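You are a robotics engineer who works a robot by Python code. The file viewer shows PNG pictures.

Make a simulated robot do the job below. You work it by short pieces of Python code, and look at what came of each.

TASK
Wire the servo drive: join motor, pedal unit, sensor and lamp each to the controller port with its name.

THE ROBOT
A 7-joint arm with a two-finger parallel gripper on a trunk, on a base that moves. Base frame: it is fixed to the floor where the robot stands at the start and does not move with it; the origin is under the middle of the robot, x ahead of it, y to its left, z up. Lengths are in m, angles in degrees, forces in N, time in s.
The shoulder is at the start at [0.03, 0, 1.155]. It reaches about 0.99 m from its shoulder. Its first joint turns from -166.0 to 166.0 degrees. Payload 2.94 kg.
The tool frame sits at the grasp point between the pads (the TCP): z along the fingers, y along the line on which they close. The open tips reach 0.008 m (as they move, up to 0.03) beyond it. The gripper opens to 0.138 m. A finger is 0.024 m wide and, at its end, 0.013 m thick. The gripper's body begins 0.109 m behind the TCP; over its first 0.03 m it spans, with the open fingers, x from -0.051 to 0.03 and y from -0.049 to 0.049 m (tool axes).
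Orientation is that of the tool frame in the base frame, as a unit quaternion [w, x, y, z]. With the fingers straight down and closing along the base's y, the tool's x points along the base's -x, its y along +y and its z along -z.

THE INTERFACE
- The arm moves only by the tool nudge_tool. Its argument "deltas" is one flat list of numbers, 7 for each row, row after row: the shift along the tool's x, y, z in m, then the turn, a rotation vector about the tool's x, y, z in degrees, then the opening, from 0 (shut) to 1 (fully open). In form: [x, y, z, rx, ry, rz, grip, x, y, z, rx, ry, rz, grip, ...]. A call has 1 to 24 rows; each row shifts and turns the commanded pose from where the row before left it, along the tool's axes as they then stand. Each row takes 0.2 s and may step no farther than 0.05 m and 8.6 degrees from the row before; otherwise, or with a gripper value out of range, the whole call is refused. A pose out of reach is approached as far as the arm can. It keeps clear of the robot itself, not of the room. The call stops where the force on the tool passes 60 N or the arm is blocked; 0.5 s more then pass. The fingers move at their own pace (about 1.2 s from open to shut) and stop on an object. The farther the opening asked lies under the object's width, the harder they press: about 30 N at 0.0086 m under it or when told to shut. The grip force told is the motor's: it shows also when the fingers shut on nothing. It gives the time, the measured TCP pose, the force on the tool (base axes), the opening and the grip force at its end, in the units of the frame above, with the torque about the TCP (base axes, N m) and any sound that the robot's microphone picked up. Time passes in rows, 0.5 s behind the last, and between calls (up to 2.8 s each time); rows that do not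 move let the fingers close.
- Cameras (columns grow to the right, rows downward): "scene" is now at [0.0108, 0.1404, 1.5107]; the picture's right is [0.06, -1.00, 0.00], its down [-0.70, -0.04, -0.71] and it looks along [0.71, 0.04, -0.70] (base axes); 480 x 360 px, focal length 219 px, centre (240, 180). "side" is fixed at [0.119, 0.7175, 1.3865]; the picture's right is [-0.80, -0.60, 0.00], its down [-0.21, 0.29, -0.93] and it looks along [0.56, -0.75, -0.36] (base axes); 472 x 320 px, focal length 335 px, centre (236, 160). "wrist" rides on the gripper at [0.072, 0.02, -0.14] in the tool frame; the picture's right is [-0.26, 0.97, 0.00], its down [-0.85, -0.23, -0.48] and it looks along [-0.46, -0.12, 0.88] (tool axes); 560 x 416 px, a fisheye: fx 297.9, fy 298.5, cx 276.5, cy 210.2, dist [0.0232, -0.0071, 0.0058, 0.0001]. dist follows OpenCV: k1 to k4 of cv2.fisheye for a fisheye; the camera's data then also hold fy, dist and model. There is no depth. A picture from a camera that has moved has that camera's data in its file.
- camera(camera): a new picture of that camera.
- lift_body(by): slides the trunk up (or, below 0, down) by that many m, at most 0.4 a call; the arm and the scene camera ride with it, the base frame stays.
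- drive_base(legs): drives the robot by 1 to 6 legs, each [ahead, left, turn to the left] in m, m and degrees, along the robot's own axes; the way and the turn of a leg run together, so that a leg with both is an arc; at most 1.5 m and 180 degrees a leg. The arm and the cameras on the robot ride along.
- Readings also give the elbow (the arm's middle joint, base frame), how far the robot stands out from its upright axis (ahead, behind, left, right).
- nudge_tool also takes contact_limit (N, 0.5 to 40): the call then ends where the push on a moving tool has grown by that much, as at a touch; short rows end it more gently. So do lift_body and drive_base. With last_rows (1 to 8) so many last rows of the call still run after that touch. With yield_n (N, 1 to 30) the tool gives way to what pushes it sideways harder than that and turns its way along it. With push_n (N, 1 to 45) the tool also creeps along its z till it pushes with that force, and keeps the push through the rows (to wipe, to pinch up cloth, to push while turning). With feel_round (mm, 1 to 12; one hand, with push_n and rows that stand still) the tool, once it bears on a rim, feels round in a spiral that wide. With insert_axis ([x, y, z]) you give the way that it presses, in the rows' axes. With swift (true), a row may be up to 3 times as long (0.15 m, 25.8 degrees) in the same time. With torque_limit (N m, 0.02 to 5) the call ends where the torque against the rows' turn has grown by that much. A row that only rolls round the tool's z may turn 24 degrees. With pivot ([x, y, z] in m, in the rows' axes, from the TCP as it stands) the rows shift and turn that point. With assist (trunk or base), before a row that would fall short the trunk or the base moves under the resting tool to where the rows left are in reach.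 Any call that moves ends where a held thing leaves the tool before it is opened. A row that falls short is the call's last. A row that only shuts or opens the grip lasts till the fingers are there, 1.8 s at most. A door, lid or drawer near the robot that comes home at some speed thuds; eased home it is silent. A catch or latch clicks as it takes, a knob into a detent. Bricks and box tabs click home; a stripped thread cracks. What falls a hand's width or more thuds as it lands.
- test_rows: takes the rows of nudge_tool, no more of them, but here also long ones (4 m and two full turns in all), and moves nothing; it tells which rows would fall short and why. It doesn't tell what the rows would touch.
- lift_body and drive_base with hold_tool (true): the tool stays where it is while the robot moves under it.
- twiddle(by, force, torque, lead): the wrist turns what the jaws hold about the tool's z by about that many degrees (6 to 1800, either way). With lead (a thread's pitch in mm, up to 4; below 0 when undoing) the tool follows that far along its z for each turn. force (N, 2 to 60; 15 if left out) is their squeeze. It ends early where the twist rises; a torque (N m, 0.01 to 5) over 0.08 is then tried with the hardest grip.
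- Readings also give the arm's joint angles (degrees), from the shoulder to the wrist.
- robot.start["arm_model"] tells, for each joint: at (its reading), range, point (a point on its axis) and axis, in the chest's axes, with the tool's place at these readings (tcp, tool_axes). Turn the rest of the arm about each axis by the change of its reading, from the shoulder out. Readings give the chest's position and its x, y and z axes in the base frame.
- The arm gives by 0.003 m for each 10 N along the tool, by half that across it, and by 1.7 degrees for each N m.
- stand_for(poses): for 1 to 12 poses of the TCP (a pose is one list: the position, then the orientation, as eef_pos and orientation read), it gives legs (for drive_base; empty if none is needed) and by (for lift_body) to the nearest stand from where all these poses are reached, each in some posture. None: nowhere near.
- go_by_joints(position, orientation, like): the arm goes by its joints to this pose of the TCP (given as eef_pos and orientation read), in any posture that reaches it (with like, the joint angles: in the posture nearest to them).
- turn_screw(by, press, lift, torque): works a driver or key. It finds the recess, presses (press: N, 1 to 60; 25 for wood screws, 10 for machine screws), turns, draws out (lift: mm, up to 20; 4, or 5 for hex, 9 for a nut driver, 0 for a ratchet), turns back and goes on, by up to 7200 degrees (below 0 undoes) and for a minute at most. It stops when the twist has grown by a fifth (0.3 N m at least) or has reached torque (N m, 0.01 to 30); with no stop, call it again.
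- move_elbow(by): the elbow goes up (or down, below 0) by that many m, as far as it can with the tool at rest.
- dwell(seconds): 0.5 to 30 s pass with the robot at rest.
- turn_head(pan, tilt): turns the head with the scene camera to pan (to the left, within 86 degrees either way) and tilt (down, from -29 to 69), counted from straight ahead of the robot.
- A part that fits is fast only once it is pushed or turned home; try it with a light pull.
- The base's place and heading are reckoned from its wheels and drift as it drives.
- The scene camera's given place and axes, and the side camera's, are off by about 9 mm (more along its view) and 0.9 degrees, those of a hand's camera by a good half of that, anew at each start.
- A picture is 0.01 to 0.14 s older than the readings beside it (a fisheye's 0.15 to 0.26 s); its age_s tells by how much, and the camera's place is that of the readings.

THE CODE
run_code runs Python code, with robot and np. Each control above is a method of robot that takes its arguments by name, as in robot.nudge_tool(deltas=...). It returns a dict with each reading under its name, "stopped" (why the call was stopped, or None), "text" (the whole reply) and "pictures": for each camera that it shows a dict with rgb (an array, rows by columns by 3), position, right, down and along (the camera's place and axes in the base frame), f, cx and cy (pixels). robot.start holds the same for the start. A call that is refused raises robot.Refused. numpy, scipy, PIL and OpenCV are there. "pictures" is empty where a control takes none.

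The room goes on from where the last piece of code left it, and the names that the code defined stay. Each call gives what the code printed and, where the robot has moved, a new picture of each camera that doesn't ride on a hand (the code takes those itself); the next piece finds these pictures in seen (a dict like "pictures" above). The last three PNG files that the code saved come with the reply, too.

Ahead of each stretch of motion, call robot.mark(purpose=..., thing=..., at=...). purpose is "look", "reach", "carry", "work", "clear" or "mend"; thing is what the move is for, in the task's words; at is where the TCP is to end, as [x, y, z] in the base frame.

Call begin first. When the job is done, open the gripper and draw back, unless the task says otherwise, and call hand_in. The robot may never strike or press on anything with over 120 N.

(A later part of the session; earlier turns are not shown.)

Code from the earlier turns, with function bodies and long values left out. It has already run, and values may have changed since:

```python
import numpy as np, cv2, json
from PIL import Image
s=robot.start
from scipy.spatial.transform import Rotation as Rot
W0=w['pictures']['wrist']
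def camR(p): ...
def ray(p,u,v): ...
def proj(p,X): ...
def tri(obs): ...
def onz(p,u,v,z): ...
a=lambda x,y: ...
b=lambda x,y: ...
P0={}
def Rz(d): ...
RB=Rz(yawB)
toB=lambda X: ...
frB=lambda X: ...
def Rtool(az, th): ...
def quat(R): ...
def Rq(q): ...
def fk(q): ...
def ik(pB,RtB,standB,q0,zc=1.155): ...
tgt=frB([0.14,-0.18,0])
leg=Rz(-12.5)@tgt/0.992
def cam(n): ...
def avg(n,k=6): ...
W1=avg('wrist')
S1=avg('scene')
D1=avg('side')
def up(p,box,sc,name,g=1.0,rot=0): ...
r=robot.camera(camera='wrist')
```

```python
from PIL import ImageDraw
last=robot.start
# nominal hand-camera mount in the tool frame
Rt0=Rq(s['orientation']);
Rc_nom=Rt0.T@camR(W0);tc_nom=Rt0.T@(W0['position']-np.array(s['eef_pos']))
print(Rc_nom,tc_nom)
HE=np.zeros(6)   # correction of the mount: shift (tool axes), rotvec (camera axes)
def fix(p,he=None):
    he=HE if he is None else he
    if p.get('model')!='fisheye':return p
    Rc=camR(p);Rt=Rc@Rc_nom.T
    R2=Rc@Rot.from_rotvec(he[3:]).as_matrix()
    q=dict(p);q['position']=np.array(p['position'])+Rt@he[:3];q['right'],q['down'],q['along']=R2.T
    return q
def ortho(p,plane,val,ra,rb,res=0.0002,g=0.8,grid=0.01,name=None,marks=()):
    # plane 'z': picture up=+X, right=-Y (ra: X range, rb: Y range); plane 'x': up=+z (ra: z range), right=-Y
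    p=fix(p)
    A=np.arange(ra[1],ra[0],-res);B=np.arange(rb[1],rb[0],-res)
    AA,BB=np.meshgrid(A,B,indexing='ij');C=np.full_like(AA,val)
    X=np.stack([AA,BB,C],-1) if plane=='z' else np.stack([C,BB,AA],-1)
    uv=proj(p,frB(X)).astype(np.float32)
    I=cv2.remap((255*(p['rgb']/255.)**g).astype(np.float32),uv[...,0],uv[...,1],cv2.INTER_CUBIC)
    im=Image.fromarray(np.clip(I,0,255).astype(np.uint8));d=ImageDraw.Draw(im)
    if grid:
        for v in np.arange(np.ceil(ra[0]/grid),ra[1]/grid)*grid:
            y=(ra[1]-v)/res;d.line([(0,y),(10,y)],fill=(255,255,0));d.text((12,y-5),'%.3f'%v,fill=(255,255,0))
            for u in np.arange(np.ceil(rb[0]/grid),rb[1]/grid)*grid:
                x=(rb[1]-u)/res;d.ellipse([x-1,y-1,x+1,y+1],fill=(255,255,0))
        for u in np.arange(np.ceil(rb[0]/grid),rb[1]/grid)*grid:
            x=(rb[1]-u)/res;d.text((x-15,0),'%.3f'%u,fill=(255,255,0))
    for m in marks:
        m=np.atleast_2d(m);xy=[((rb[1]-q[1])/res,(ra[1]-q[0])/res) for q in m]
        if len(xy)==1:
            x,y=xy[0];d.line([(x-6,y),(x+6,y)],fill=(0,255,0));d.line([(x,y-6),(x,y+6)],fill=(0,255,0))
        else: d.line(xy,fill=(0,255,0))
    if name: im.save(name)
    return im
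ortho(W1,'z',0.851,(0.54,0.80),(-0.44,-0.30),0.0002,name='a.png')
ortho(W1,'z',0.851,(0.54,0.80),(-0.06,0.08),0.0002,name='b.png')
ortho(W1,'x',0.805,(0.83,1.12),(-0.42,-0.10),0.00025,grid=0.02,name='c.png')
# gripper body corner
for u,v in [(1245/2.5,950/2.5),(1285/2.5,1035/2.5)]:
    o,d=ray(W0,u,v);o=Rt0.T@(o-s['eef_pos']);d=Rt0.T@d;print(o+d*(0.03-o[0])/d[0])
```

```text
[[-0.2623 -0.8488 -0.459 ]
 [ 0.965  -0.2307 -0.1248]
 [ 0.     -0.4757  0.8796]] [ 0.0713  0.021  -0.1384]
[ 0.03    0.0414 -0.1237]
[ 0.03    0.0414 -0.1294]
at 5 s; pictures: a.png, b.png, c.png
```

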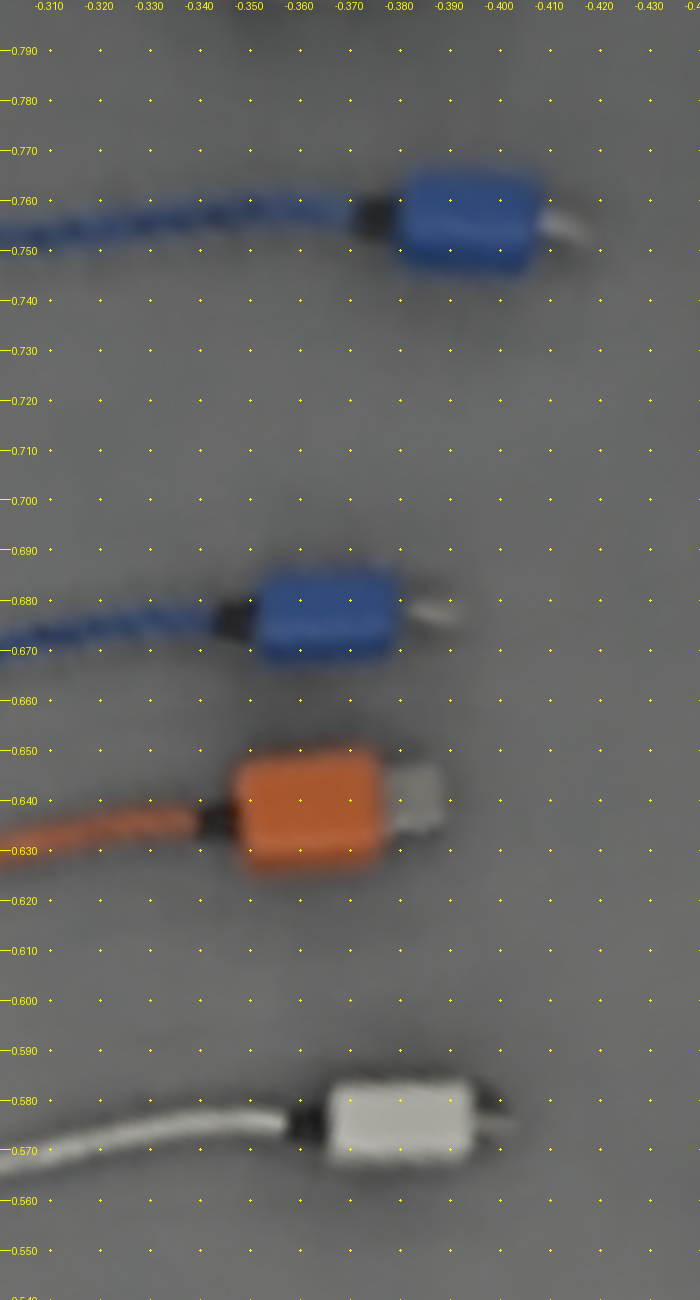

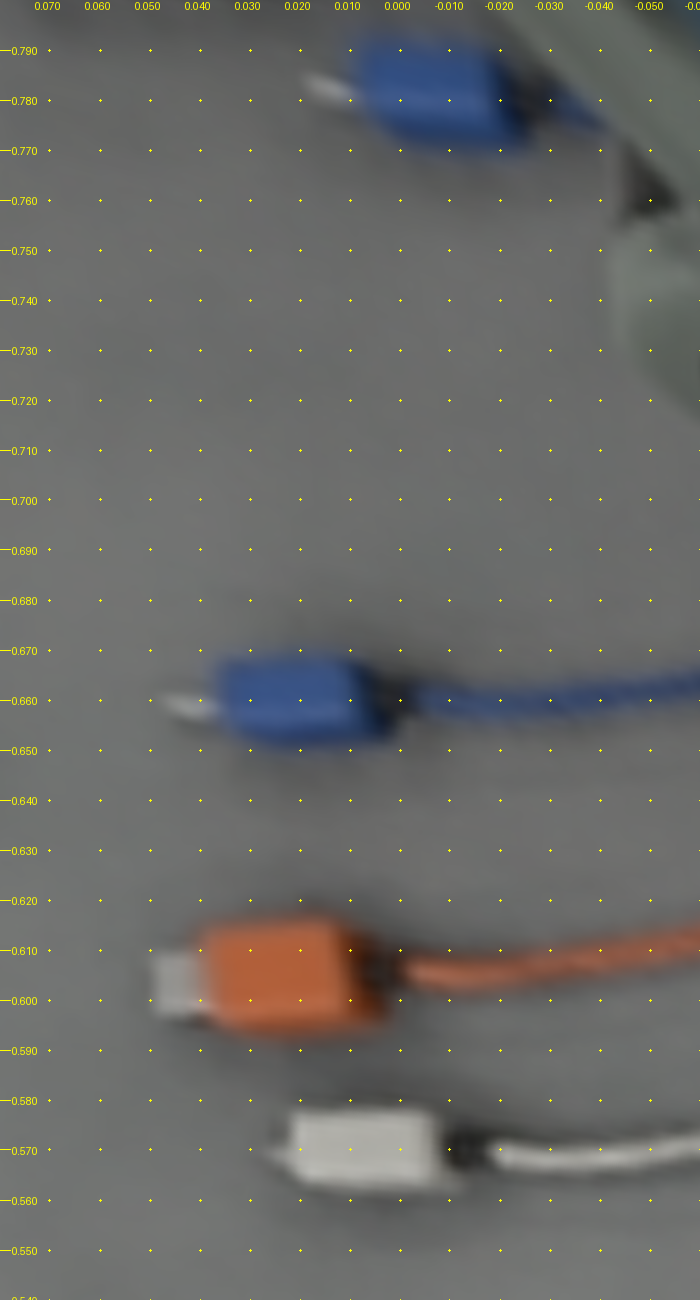

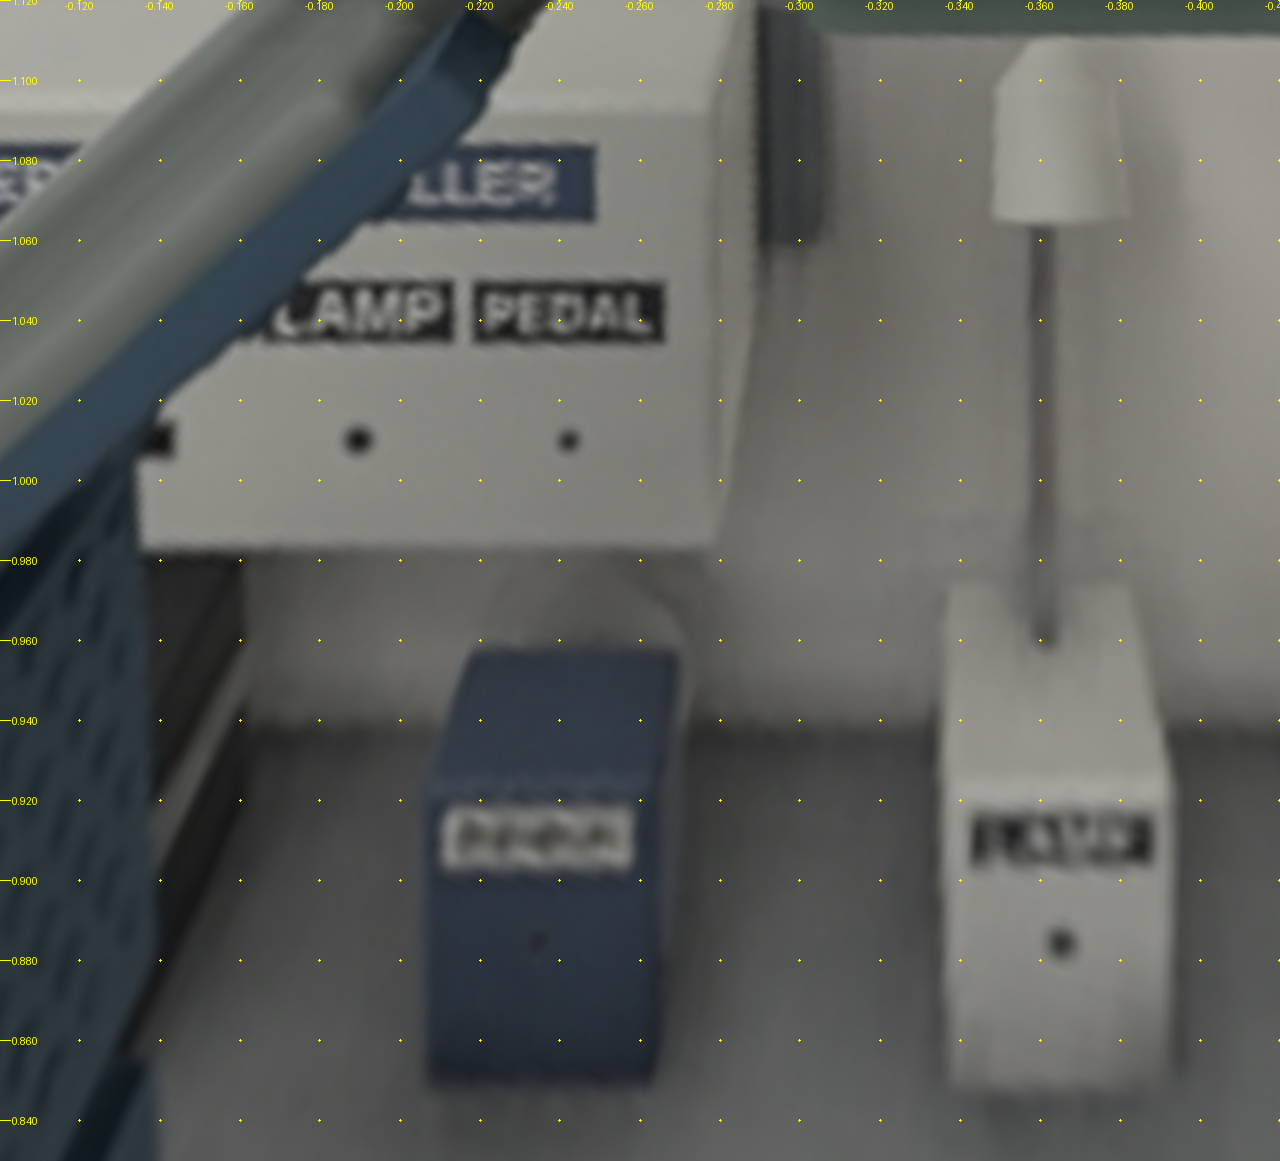

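```python
last=robot.dwell(seconds=0.5) if False else None
# last reading, from the trunk move
cur=dict(p=np.array([0.6303,-0.0864,1.1376]),R=Rq([0,-0.217,0.976,0.001]),g=1.0)
print(cur['R'].T@(W1['position']-cur['p']), Rot.from_matrix((cur['R'].T@camR(W1)).T@Rc_nom).as_rotvec(degrees=True))
ZT=0.845
boxes={'ctrl':([0.803,-0.281,0.980],[0.9,-0.050,1.093]),'motor':([0.803,0.015,0.8],[0.9,0.08,0.927]),'pedal':([0.803,-0.132,0.8],[0.9,-0.06,0.927]),
'sensor':([0.803,-0.266,0.8],[0.9,-0.205,0.927]),'lampb':([0.803,-0.396,0.8],[0.9,-0.335,0.927]),'lamph':([0.793,-0.385,1.058],[0.85,-0.346,1.105]),'wall':([0.895,-2,0],[2,2,3])}
def hand_pts(w):
    P=[]
    for z in np.arange(-0.11,0.0301,0.01):
        for sy in (-1,1):
            for x in (-0.013,0.013):
                P.append([x,sy*(w/2+(0.014 if z>0.01 else 0.022)),z,0]);P.append([x,sy*w/2,z,0])
    for z in np.arange(-0.18,-0.1089,0.0071):
        for x in np.linspace(-0.036,0.03,7):
            for y in (-0.044,0.044):P.append([x,y,z,0])
        for y in np.linspace(-0.044,0.044,9):
            for x in (-0.036,0.03):P.append([x,y,z,0])
        for y in (-0.025,0,0.025):P.append([-0.051,y,z,0])
    for z in (-0.19,-0.21,-0.23):P.append([0,0,z,0.042])
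    P.append([0,0,-0.272,0.062]);P.append([0.082,0.023,-0.158,0.026])
    return np.array(P)
def clear(p,R,w,skipfing=False):
    H=hand_pts(w)
    if skipfing:H=H[H[:,2]<-0.02]
    X=toB(p+H[:,:3]@R.T);out={}
    for k,(lo,hi) in boxes.items():
        d=np.linalg.norm(np.maximum(0,np.maximum(np.array(lo)-X,X-np.array(hi))),axis=1)-H[:,3];out[k]=d.min()
    nc=np.array([-0.262,0,0.148]);nc/=np.linalg.norm(nc)
    dc=np.hypot(np.maximum(0,(X-[0.697,0,0.847])@nc),np.maximum(0,X[:,1]+0.460))-H[:,3];out['card']=dc.min()
    k=min(out,key=out.get);return k,round(out[k],4)
def Rt(az,th,roll=0):
    R=Rtool(az,th)
    if roll:
        n=frB([np.cos(np.radians(az)),np.sin(np.radians(az)),0]);R=Rot.from_rotvec(n*np.radians(roll)).as_matrix()@R
    return R
from scipy.interpolate import PchipInterpolator
from scipy.spatial.transform import Slerp
def plan(wps,v=0.035,wd=7.0,ease=True):
    # wps: list of (p (base), R, grip); a smooth path from the commanded pose through them
    Ps=np.array([cur['p']]+[w[0] for w in wps]);Rs=Rot.from_matrix([cur['R']]+[w[1] for w in wps]);G=[cur['g']]+[w[2] for w in wps]
    seg=[max(np.linalg.norm(Ps[i+1]-Ps[i])/v,np.degrees((Rs[i].inv()*Rs[i+1]).magnitude())/wd,0.3) for i in range(len(wps))]
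    t=np.r_[0,np.cumsum(seg)]
    fp=PchipInterpolator(t,Ps) if len(wps)>1 else (lambda x:Ps[0]+(Ps[1]-Ps[0])*x/t[1]);fr=Slerp(t,Rs)
    n=max(1,int(np.ceil(t[-1])))
    while True:
        wt=np.ones(n)
        if ease and n>=4: wt[0]=0.55;wt[-1]=0.35;wt[-2]=0.75
        ts=np.minimum(np.cumsum(wt)/wt.sum()*t[-1],t[-1])
        poses=[(np.array(fp(x)),fr(x).as_matrix(),float(np.interp(x,t,G))) for x in ts]
        rows=torows(poses)
        if np.linalg.norm(rows[:,:3],axis=1).max()<=min(0.0495,v*1.25) and np.linalg.norm(rows[:,3:6],axis=1).max()<=min(8.5,wd*1.15):return poses
        n+=1
def torows(poses):
    p,R=cur['p'],cur['R'];rows=[]
    for p2,R2,g in poses:
        rows.append(np.r_[R.T@(p2-p),Rot.from_matrix(R.T@R2).as_rotvec(degrees=True),g]);p,R=p2,R2
    return np.array(rows)
def chk(poses,skipfing=False):
    c=[clear(p,R,max(g*0.138,0.014),skipfing) for p,R,g in poses];i=int(np.argmin([x[1] for x in c]))
    return len(poses),i,c[i]
TIP=0.030
def tcp_for(tipB,R): return frB(tipB)-TIP*R[:,2]
for th,roll in [(22,0),(22,-4),(25,0),(20,0)]:
    R=Rt(-92,th,roll)
    print(th,roll,[clear(tcp_for([0.755,-0.394,ZT+0.006+h],R),R,0.03) for h in (0,0.015,0.03,0.05)],toB(R[:,2]))
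    R=Rt(0,th);print('   ',[clear(tcp_for([0.788,y,0.883],R),R,0.02,True) for y in (-0.235,-0.365)])
```

```text
[ 0.0725  0.0209 -0.1391] [ 0.1256 -0.0533  0.1693]
22 0 [('ctrl', np.float64(-0.0061)), ('ctrl', np.float64(-0.0061)), ('ctrl', np.float64(-0.0061)), ('ctrl', np.float64(-0.0061))] [-0.0131 -0.3744 -0.9272]
    [('ctrl', np.float64(0.0198)), ('lamph', np.float64(0.0192))]
22 -4 [('ctrl', np.float64(-0.0173)), ('ctrl', np.float64(-0.0161)), ('ctrl', np.float64(-0.0161)), ('ctrl', np.float64(-0.0161))] [-0.0777 -0.3721 -0.9249]
    [('ctrl', np.float64(0.0198)), ('lamph', np.float64(0.0192))]
25 0 [('ctrl', np.float64(-0.0081)), ('ctrl', np.float64(-0.0064)), ('ctrl', np.float64(-0.0064)), ('ctrl', np.float64(-0.0064))] [-0.0147 -0.4224 -0.9063]
    [('sensor', np.float64(0.0253)), ('lampb', np.float64(0.0253))]
20 0 [('ctrl', np.float64(-0.0059)), ('ctrl', np.float64(-0.0059)), ('ctrl', np.float64(-0.0059)), ('ctrl', np.float64(-0.0059))] [-0.0119 -0.3418 -0.9397]
    [('ctrl', np.float64(0.0146)), ('lamph', np.float64(0.0138))]
at 5 s; pictures: none, as the robot has not moved
```

```python
LOG=[]
def run(poses,**kw):
    global last
    for i in range(0,len(poses),24):
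        ch=poses[i:i+24];rows=torows(ch)
        r=robot.nudge_tool(deltas=[float(x) for x in rows.ravel()],**kw);last=r;LOG.append(r)
        if r['stopped'] or 'push_n' in kw or 'yield_n' in kw:
            cur.update(p=np.array(r['eef_pos']),R=Rq(r['orientation']),g=ch[-1][2]);
            if r['stopped']:break
        else: cur.update(p=ch[-1][0].copy(),R=ch[-1][1].copy(),g=ch[-1][2])
    rep(r);return r
def rep(r):
    p=np.array(r['eef_pos']);R=Rq(r['orientation'])
    print('t',r['time'],'stop',r['stopped'],'tcpB',toB(p),'err mm',np.round(toB(p-cur['p'])*1e3,1),'rot',np.round(toB(Rot.from_matrix(R@cur['R'].T).as_rotvec(degrees=True)),2))
    print('  F_B',np.round(toB(r['force']),1),'T_B',np.round(toB(r['wrist_torque']),2),'w',r['gripper_width'],'gf',r['gripper_force'],'q',r['joint angles'])
    known=('time','eef_pos','orientation','force:','wrist_torque','gripper_','joint angles','elbow','trunk','robot x','stands','chest','head')
    ex=[l for l in r['text'].split('\n') if not l.startswith(known)]
    if ex:print('  ',ex)
R1=Rt(-92,22,4)
p1=tcp_for([0.752,-0.394,ZT+0.006+0.05],R1)
poses=plan([(p1,R1,0.25)])
print(chk(poses),[clear(tcp_for([0.755,-0.394,ZT+0.006+h],R1),R1,0.03) for h in (0,0.015,0.03,0.05)])
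print(robot.test_rows(deltas=[float(x) for x in torows(poses).ravel()])['text'])
assert chk(poses)[2][1]>0.003
robot.mark(purpose='reach',thing='sensor cable, first plug',at=tcp_for([0.755,-0.394,ZT+0.006],R1).tolist())
r=run(poses)
W2=avg('wrist',4);up(W2,(0,0,560,416),2.5,'a.png',0.8);print(W2['position'],r['pictures'].keys())
```

```text
(14, 13, ('lamph', np.float64(0.0062))) [('ctrl', np.float64(0.004)), ('ctrl', np.float64(0.004)), ('ctrl', np.float64(0.004)), ('lamph', np.float64(0.0032))]
every row is in reach
t 8.0 stop None tcpB [ 0.7514 -0.3816  0.9291] err mm [1.  1.1 0.4] rot [-0.47 -2.35  0.36]
  F_B [-7.2  1.8  2.1] T_B [-0.23 -0.94  0.18] w 0.0347 gf 0.1 q [-15.6, 39.7, -42.6, 75.2, 6.2, 61.2, 73.7]
   ["joints allow a turn about the tool's z of: [120.0, -270.0]"]
[0.8024 0.0863 1.0308] dict_keys([])
at 8 s; pictures: scene, side, a.png
```

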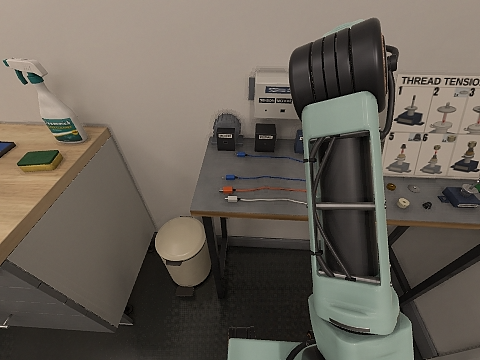

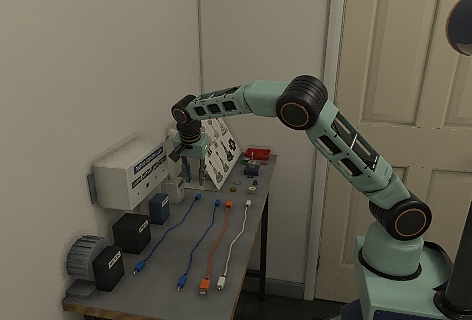

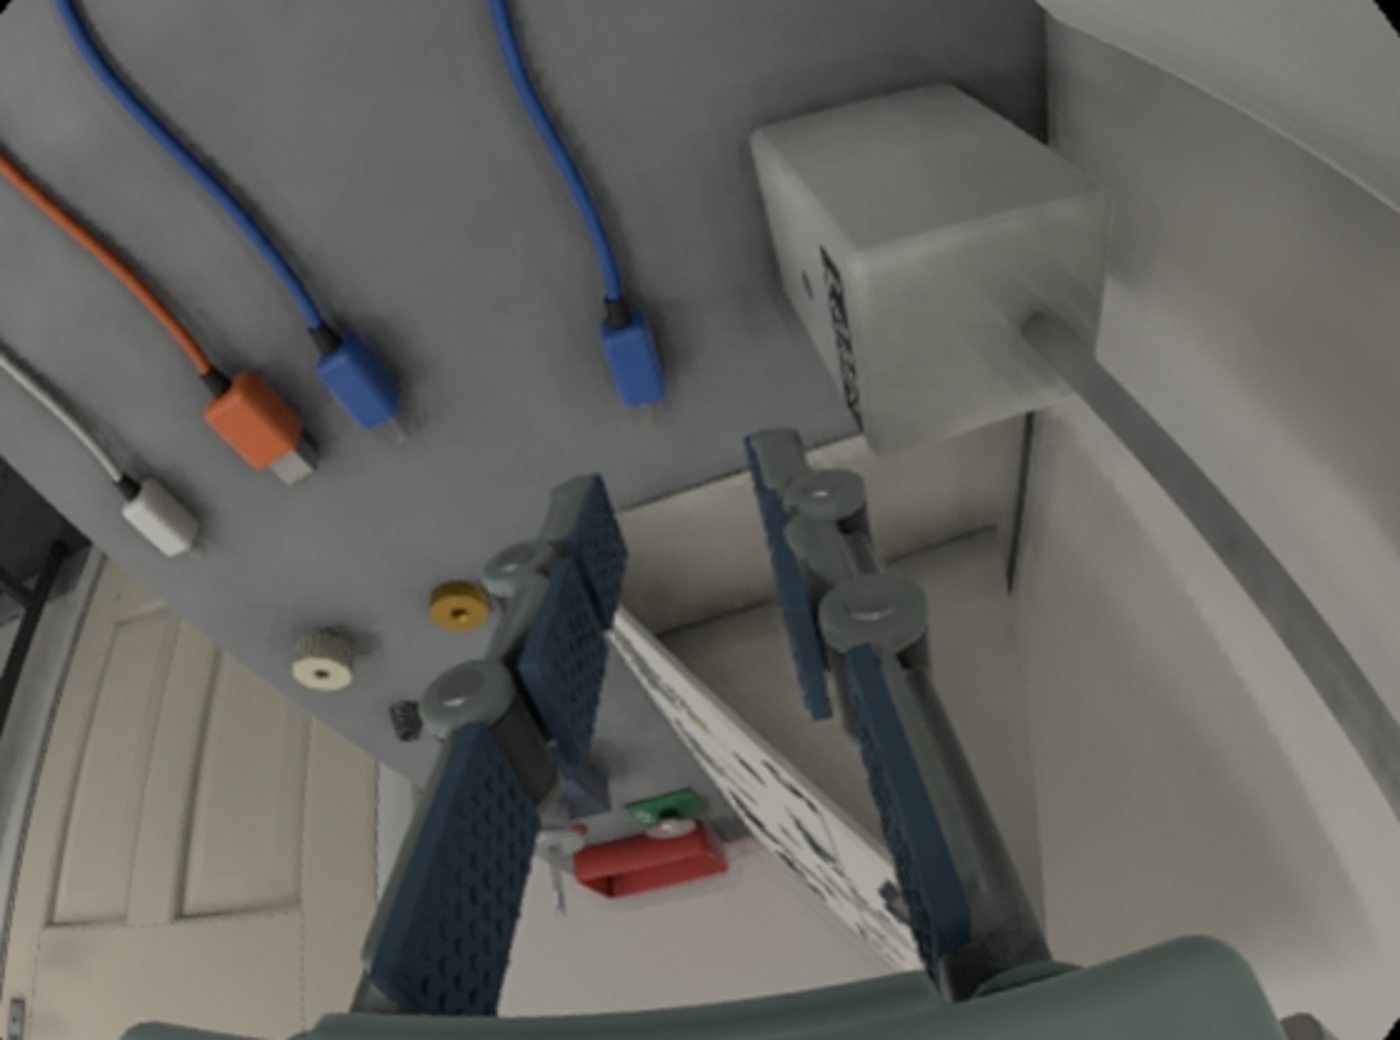

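```python
D2=avg('side',4)
up(D2,(150,85,240,215),10,'a.png',0.7);up(D1,(150,85,240,215),10,'b.png',0.7)
ortho(D1,'z',1.06,(0.76,0.86),(-0.42,-0.32),0.0002,name='x.png')
# shade rim seen in W1 (front view numbers) and the side view
o,d=ray(W1,*proj(W1,frB([0.805,-0.3655,1.0645])));print(toB(o),toB(d))
for u,v in [(179.5,141),(174,142),(181,137)]:
    o2,d2=ray(D1,u,v);o2=toB(o2);d2=toB(d2);print(o2+d2*(-0.368-o2[1])/d2[1])
ortho(W2,'x',0.805,(0.83,0.95),(-0.42,-0.30),0.0002,name='c.png')
```

```text
[ 0.4621 -0.3242  1.2767] [ 0.8459 -0.102  -0.5235]
[ 0.7957 -0.368   1.058 ]
[ 0.8147 -0.368   1.0534]
[ 0.7898 -0.368   1.0718]
at 8 s; pictures: b.png, x.png, c.png
```

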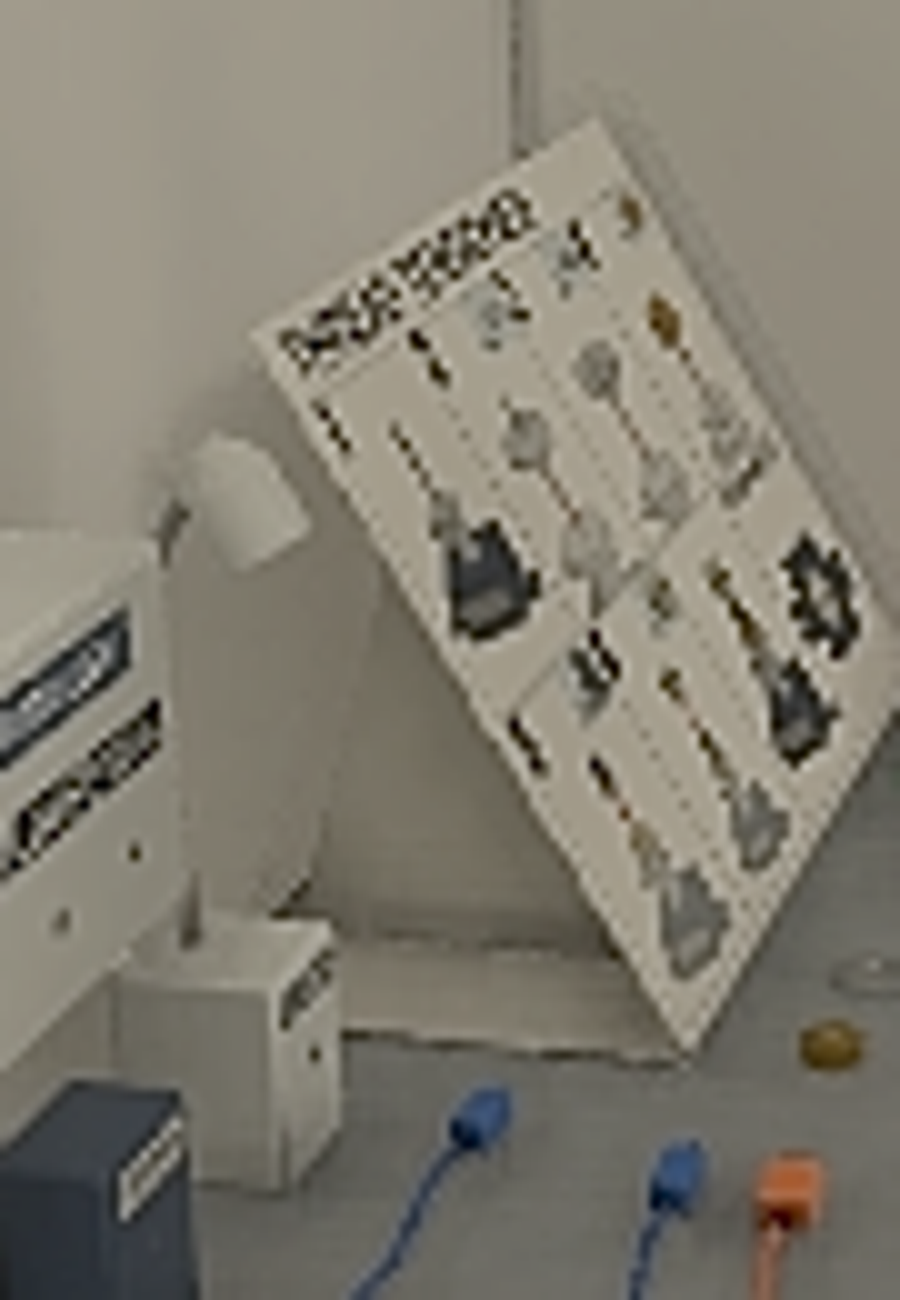

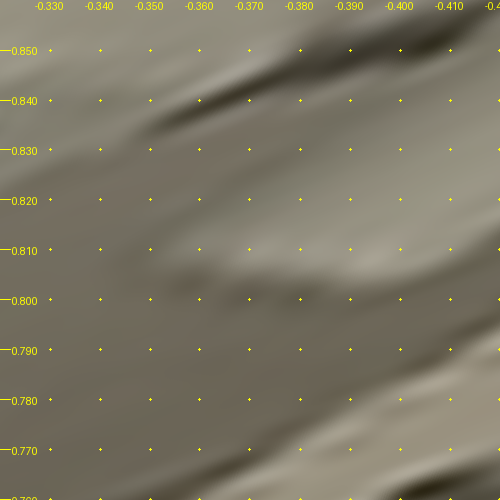

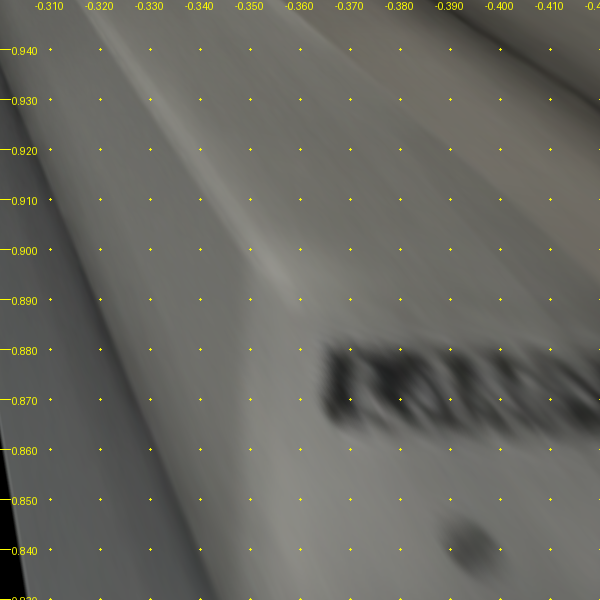

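```python
def toolpose(p):
    R=camR(p)@Rc_nom.T;return np.array(p['position'])-R@np.array([0.072,0.0205,-0.139]),R
W2b=avg('wrist',4)
for W in (W2,W2b):
    p,R=toolpose(W);print(toB(p),toB(Rot.from_matrix(R@cur['R'].T).as_rotvec(degrees=True)))
print(np.abs(W2['rgb'].astype(float)-W2b['rgb']).mean())
f=lambda W,x,y:(W,x/2.5-0.5,y/2.5-0.5)
for n,o in {'lamphole':(f(W1,762,689),f(W2,806,285)),'b1R':(f(W1,705,615),f(W2,634,360)),'b2R':(f(W1,715,508),f(W2,360,382)),'oR':(f(W1,706,453),f(W2,253,420)),'wR':(f(W1,649,367),f(W2,161,517)),'brass':(f(W1,535,511),f(W2,459,612)),'knob':(f(W1,492,419),f(W2,321,673))}.items():
    X,e=tri(o);print(n,toB(X),e)
up(D2,(150,85,240,215),10,'a.png',0.7);up(W2b,(0,0,560,416),2.5,'b.png',0.8)
```

```text
[ 0.751  -0.3804  0.9284] [-0.6135 -2.2936  0.3029]
[ 0.751  -0.3804  0.9284] [-0.6135 -2.2936  0.3029]
1.1577008928571428
lamphole [ 0.796  -0.3624  0.89  ] [[0.8, -1.6], [4.3, 3.2]]
b1R [ 0.7491 -0.3898  0.8573] [[0.9, -1.3], [2.9, 2.3]]
b2R [ 0.6736 -0.3632  0.8535] [[1.2, -1.1], [2.8, 2.3]]
oR [ 0.6358 -0.3591  0.8527] [[1.4, -1.1], [2.8, 2.3]]
wR [ 0.5745 -0.3774  0.8498] [[1.8, -1.4], [2.9, 2.3]]
brass [ 0.6448 -0.476   0.8528] [[1.1, -1.7], [2.6, 1.9]]
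knob [ 0.5753 -0.4764  0.8601] [[1.8, -2.2], [3.2, 2.4]]
at 8 s; pictures: a.png, b.png
```

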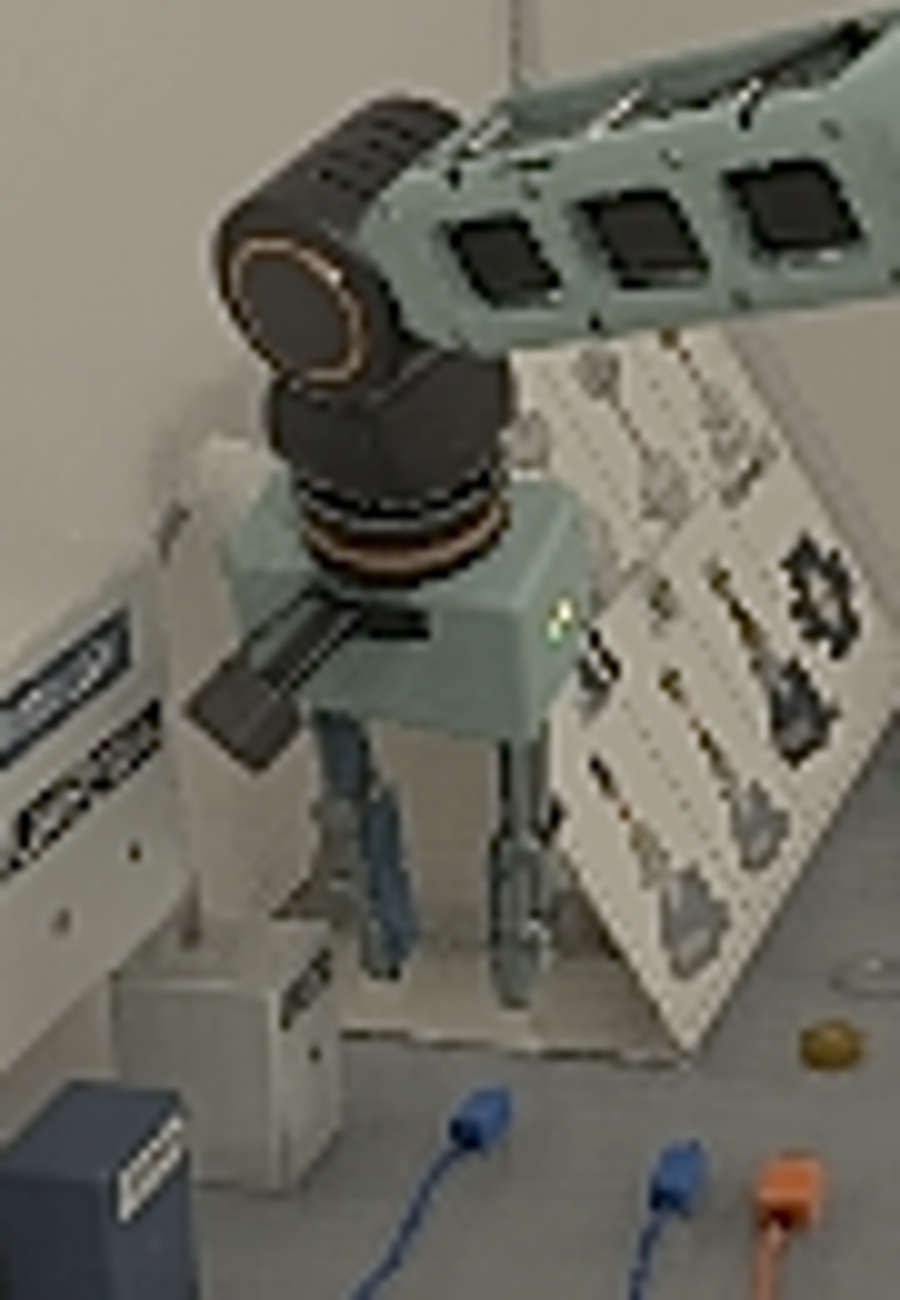

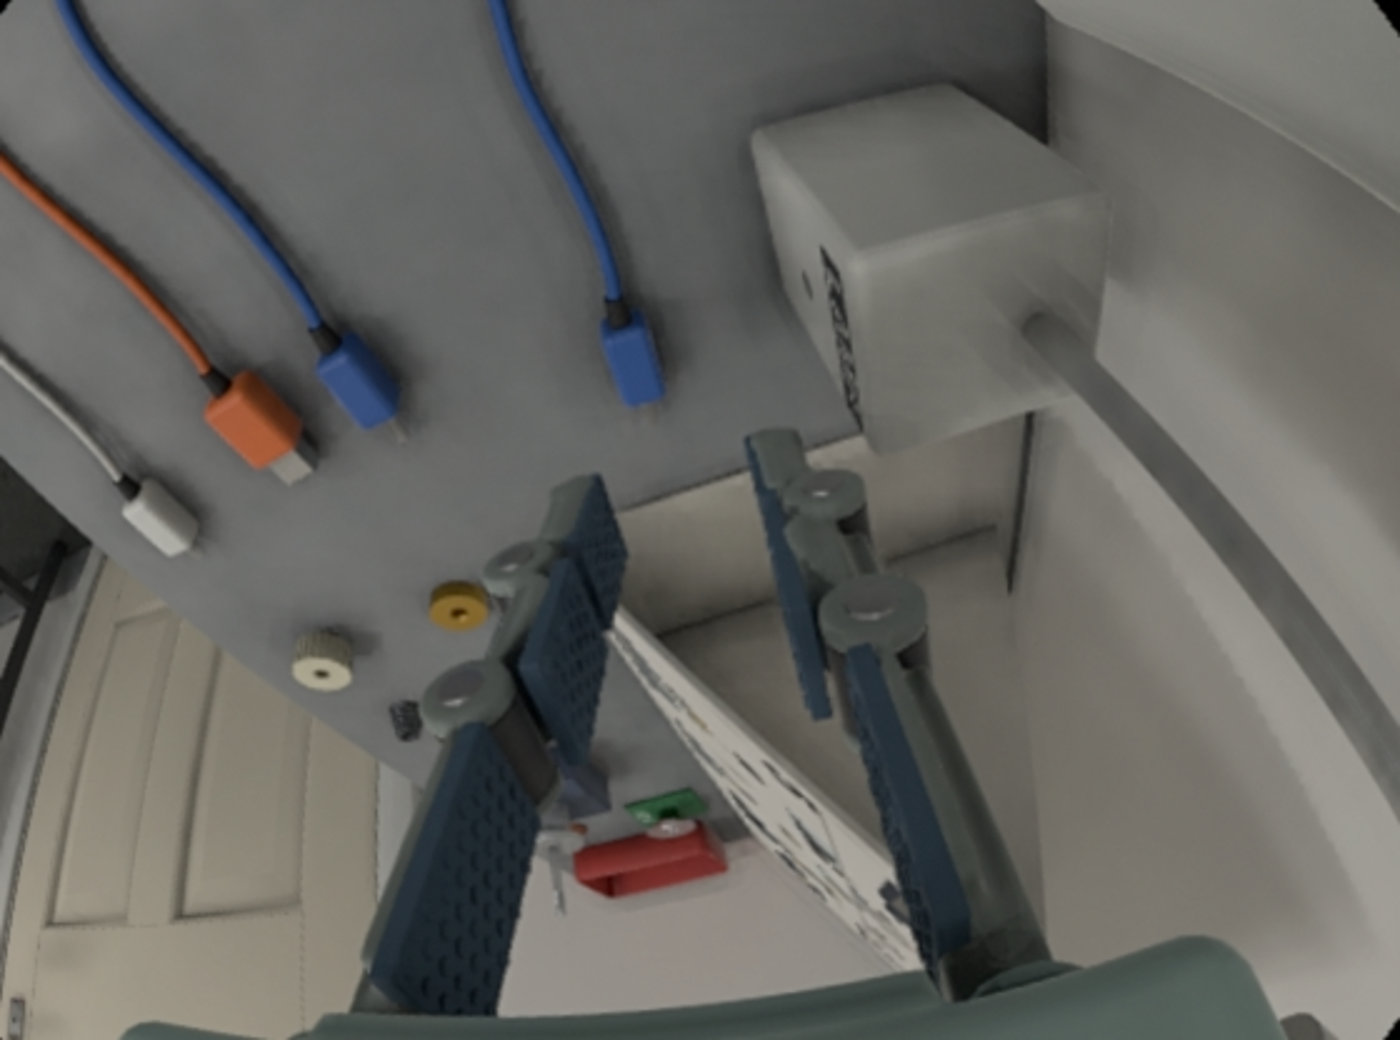

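```python
def crop(p,u,v,h=25,sc=12,g=0.7,marks=(),rot=False):
    u0,v0=int(round(u))-h,int(round(v))-h
    A=(255*(p['rgb']/255.)**g).astype(np.uint8)
    im=Image.fromarray(A).crop((u0,v0,u0+2*h,v0+2*h)).resize((2*h*sc,2*h*sc),Image.BICUBIC);d=ImageDraw.Draw(im)
    st=5 if h<=30 else 10
    for uu in range(u0-u0%st+st,u0+2*h,st):
        x=(uu-u0+.5)*sc;d.text((x-8,0),str(uu),fill=(255,255,0))
        for vv in range(v0-v0%st+st,v0+2*h,st):
            y=(vv-v0+.5)*sc;d.point([(x,y),(x+1,y),(x,y+1),(x+1,y+1)],fill=(255,255,0))
    for vv in range(v0-v0%st+st,v0+2*h,st): d.text((0,(vv-v0+.5)*sc-5),str(vv),fill=(255,255,0))
    for m in marks:
        col=(0,255,0)
        if isinstance(m,tuple):m,col=m
        m=np.atleast_2d(m);xy=[((q[0]-u0+.5)*sc,(q[1]-v0+.5)*sc) for q in m]
        if len(xy)==1:
            x,y=xy[0];d.line([(x-7,y),(x+7,y)],fill=col);d.line([(x,y-7),(x,y+7)],fill=col)
        else:d.line(xy,fill=col)
    return im
def sheet(ims,name,nc=2):
    w=max(i.width for i in ims);h=max(i.height for i in ims);nr=(len(ims)+nc-1)//nc
    S=Image.new('RGB',(w*nc+4*(nc-1),h*nr+4*(nr-1)))
    for k,i in enumerate(ims):S.paste(i,((k%nc)*(w+4),(k//nc)*(h+4)))
    S.save(name)
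def tproj(p,Xt):
    # tool-frame point -> pixel
    q=fix(p);pt,R=toolpose(p);return proj(q,pt+np.asarray(Xt)@R.T)
def tipm(W,w,z): return [tproj(W,[x,y*w/2,z]) for x in(-0.012,0.012) for y in(-1,1)]
sheet([crop(W1,158,242,marks=tipm(W1,0.138,0.008)),crop(W1,402,185,marks=tipm(W1,0.138,0.008)),crop(W2,240,207,marks=tipm(W2,0.0347,0.03)),crop(W2,308,190,marks=tipm(W2,0.0347,0.03))],'a.png')
sheet([crop(W1,282,246),crop(W2,253,145),crop(W1,284,192),crop(W2,122,162,h=50,sc=6)],'b.png')
```

```text
at 8 s; pictures: a.png, b.png
```

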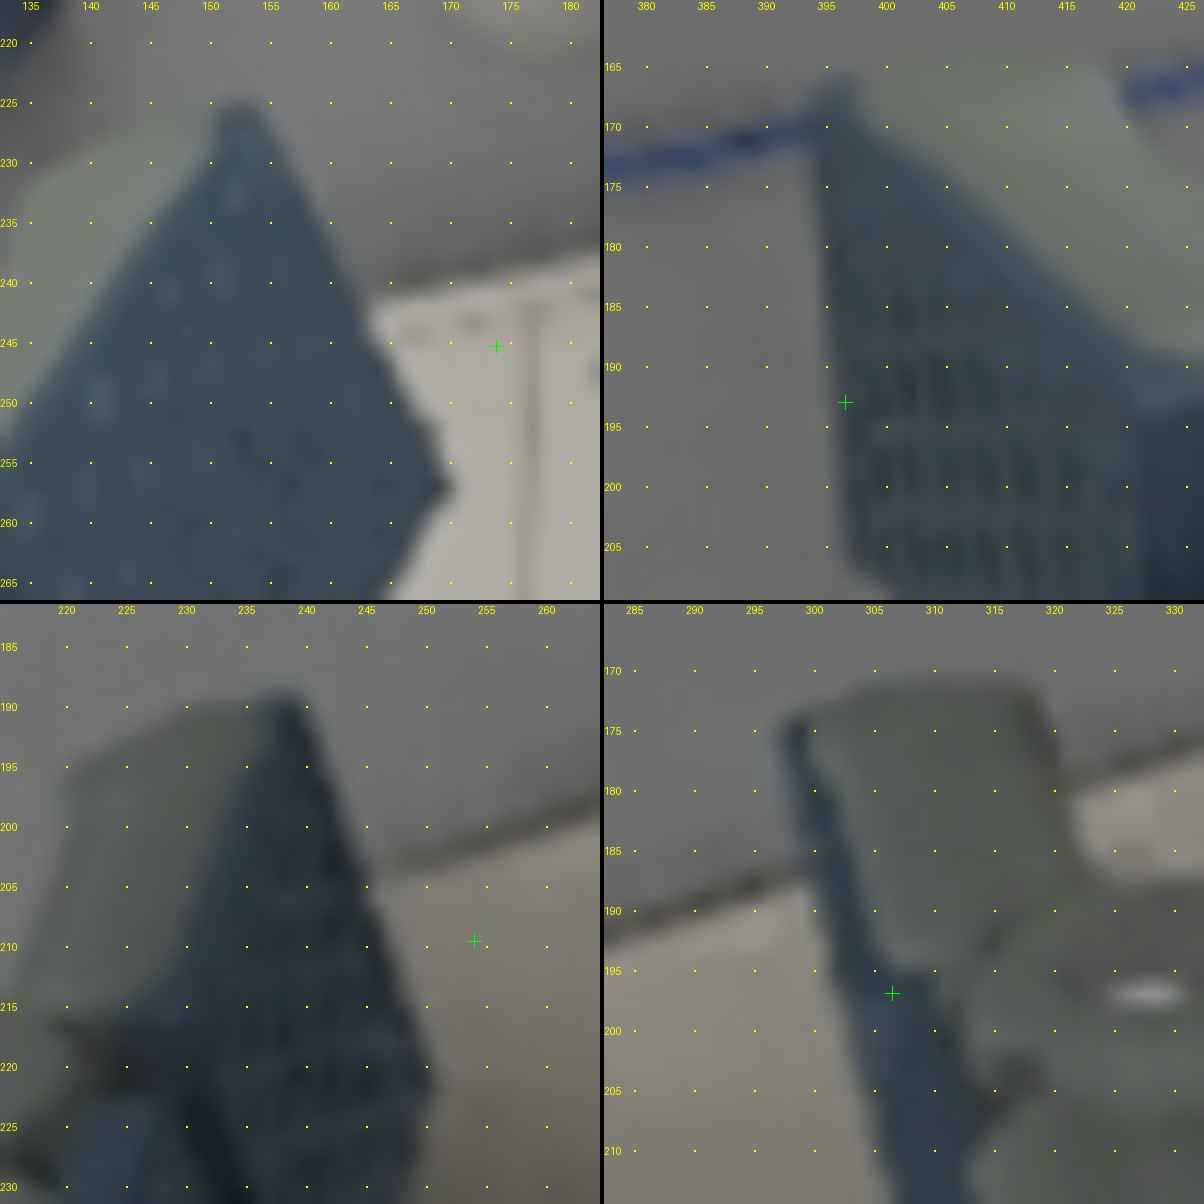

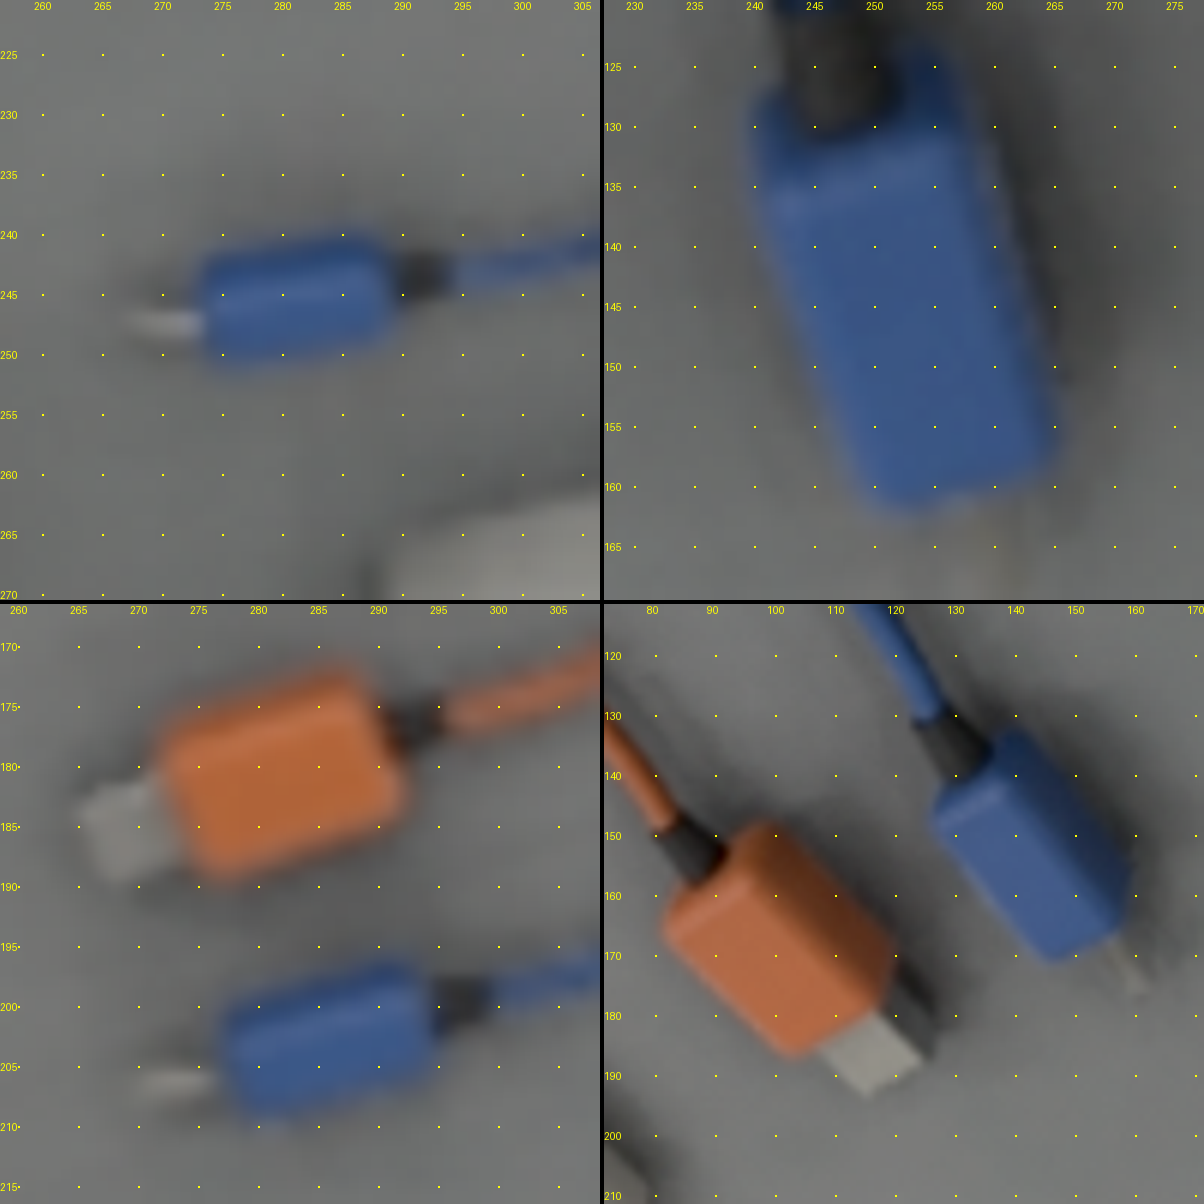

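```python
def score(p,col):
    I=p['rgb'].astype(np.float32)
    if col=='b':return (I[...,2]-I[...,0])/(I.sum(2)/3+25)
    if col=='o':return (I[...,0]-I[...,2])/(I.sum(2)/3+25)
    return I.mean(2)
DIRS=np.array([[np.cos(t),np.sin(t)] for t in np.arange(24)*np.pi/12])
def blob(p,u,v,col,h=30,opn=2.0,thr=None,k=4):
    u0,v0=max(0,int(u)-h),max(0,int(v)-h)
    sc=score(p,col)[v0:v0+2*h,u0:u0+2*h];U=cv2.resize(sc,None,fx=k,fy=k,interpolation=cv2.INTER_CUBIC)
    iu,iv=int((u-u0+.5)*k),int((v-v0+.5)*k)
    if thr is None:thr=0.5*(np.median(U[iv-k*2:iv+k*2,iu-k*2:iu+k*2])+np.median(U))
    M=(U>thr).astype(np.uint8);r=int(opn*k)
    M=cv2.morphologyEx(M,cv2.MORPH_OPEN,cv2.getStructuringElement(cv2.MORPH_ELLIPSE,(2*r+1,2*r+1)))
    n,L=cv2.connectedComponents(M);M=(L==L[iv,iu]).astype(np.uint8)
    c=max(cv2.findContours(M,cv2.RETR_EXTERNAL,cv2.CHAIN_APPROX_NONE)[0],key=len)[:,0,:]
    return (c+.5)/k-.5+[u0,v0]
SG=np.array([[i,j,k] for i in(-1,1) for j in(-1,1) for k in(-1,1)])
def boxsup(q,c,R,dims,rr=0.002):
    V=c+(SG*(np.array(dims)/2-rr))@R.T;uv=proj(q,V);s_=q['f']*rr/np.linalg.norm(V-q['position'],axis=1)
    return (uv@DIRS.T+s_[:,None]).max(0)
def boxlines(q,c,R,dims):
    V=c+(SG*np.array(dims)/2)@R.T;uv=proj(q,V)
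    return [uv[[i,j]] for i in range(8) for j in range(i) if np.abs(SG[i]-SG[j]).sum()==2]
def dark(p,u,v,h=5,sign=1):
    I=p['rgb'].astype(float).mean(2)*sign
    for _ in range(3):
        u0,v0=int(round(u)),int(round(v));A=I[v0-h:v0+h+1,u0-h:u0+h+1]
        yy,xx=np.mgrid[-h:h+1,-h:h+1];ring=np.maximum(abs(xx),abs(yy))==h
        co=np.linalg.lstsq(np.c_[xx[ring],yy[ring],np.ones(ring.sum())],A[ring],rcond=None)[0]
        D=co[0]*xx+co[1]*yy+co[2]-A;D=np.maximum(0,D-0.3*D.max())
        u,v=u0+(D*xx).sum()/D.sum(),v0+(D*yy).sum()/D.sum()
    return np.array([u,v])
PICS={'W1':W1,'W2':W2}
BOX=[] # (pic,name,support)
for pic,name,u,v,opn in [('W1','b1R',282,246,2),('W2','b1R',253,145,3),('W1','b2R',285,203,2),('W2','b2R',143,155,3),('W1','oR',282,181,2.5),('W2','oR',101,170,3.5),('W1','wR',259,146,2.5),('W2','wR',64,207,3),
   ('W1','b2L',495,145,2),('W1','oL',497,114,2.5),('W1','wL',489,95,2),('W1','b1L',480,208,2)]:
    c=blob(PICS[pic],u,v,name[0],opn=opn);BOX.append((pic,name,(c@DIRS.T).max(0),c))
sheet([crop(PICS[pic],*c.mean(0),h=25,sc=6,marks=[c]) for pic,name,_,c in BOX],'a.png',4)
PT=[('W1','lamp',dark(W1,304.3,275.1)),('W2','lamp',dark(W2,322,113.5,7)),('W1','knob',dark(W1,196.3,167,4)),('W2','knob',dark(W2,128,269,5)),('W1','brass',dark(W1,213.5,204,3)),('W2','brass',dark(W2,183,244.5,4)),
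('W1','c4',dark(W1,395.3,313)),('W1','c3',dark(W1,429.5,303.5))]
print(PT)
FING=[('W1',0.138,[(1,-1,154.2,224.7),(-1,-1,170.5,257.3),(1,1,393.0,167.5),(-1,1,396.6,206.6)]),('W2',0.0347,[(1,-1,239.6,188.5),(-1,-1,250.7,221.8),(1,1,296.7,174.0)])]
```

```text
[('W1', 'lamp', array([304.3042, 275.3708])), ('W2', 'lamp', array([322.3027, 113.6885])), ('W1', 'knob', array([196.4413, 167.3482])), ('W2', 'knob', array([128.181 , 269.1068])), ('W1', 'brass', array([213.0296, 204.3433])), ('W2', 'brass', array([182.7563, 244.6122])), ('W1', 'c4', array([395.3173, 313.2479])), ('W1', 'c3', array([429.4139, 303.6617]))]
at 8 s; pictures: a.png
```

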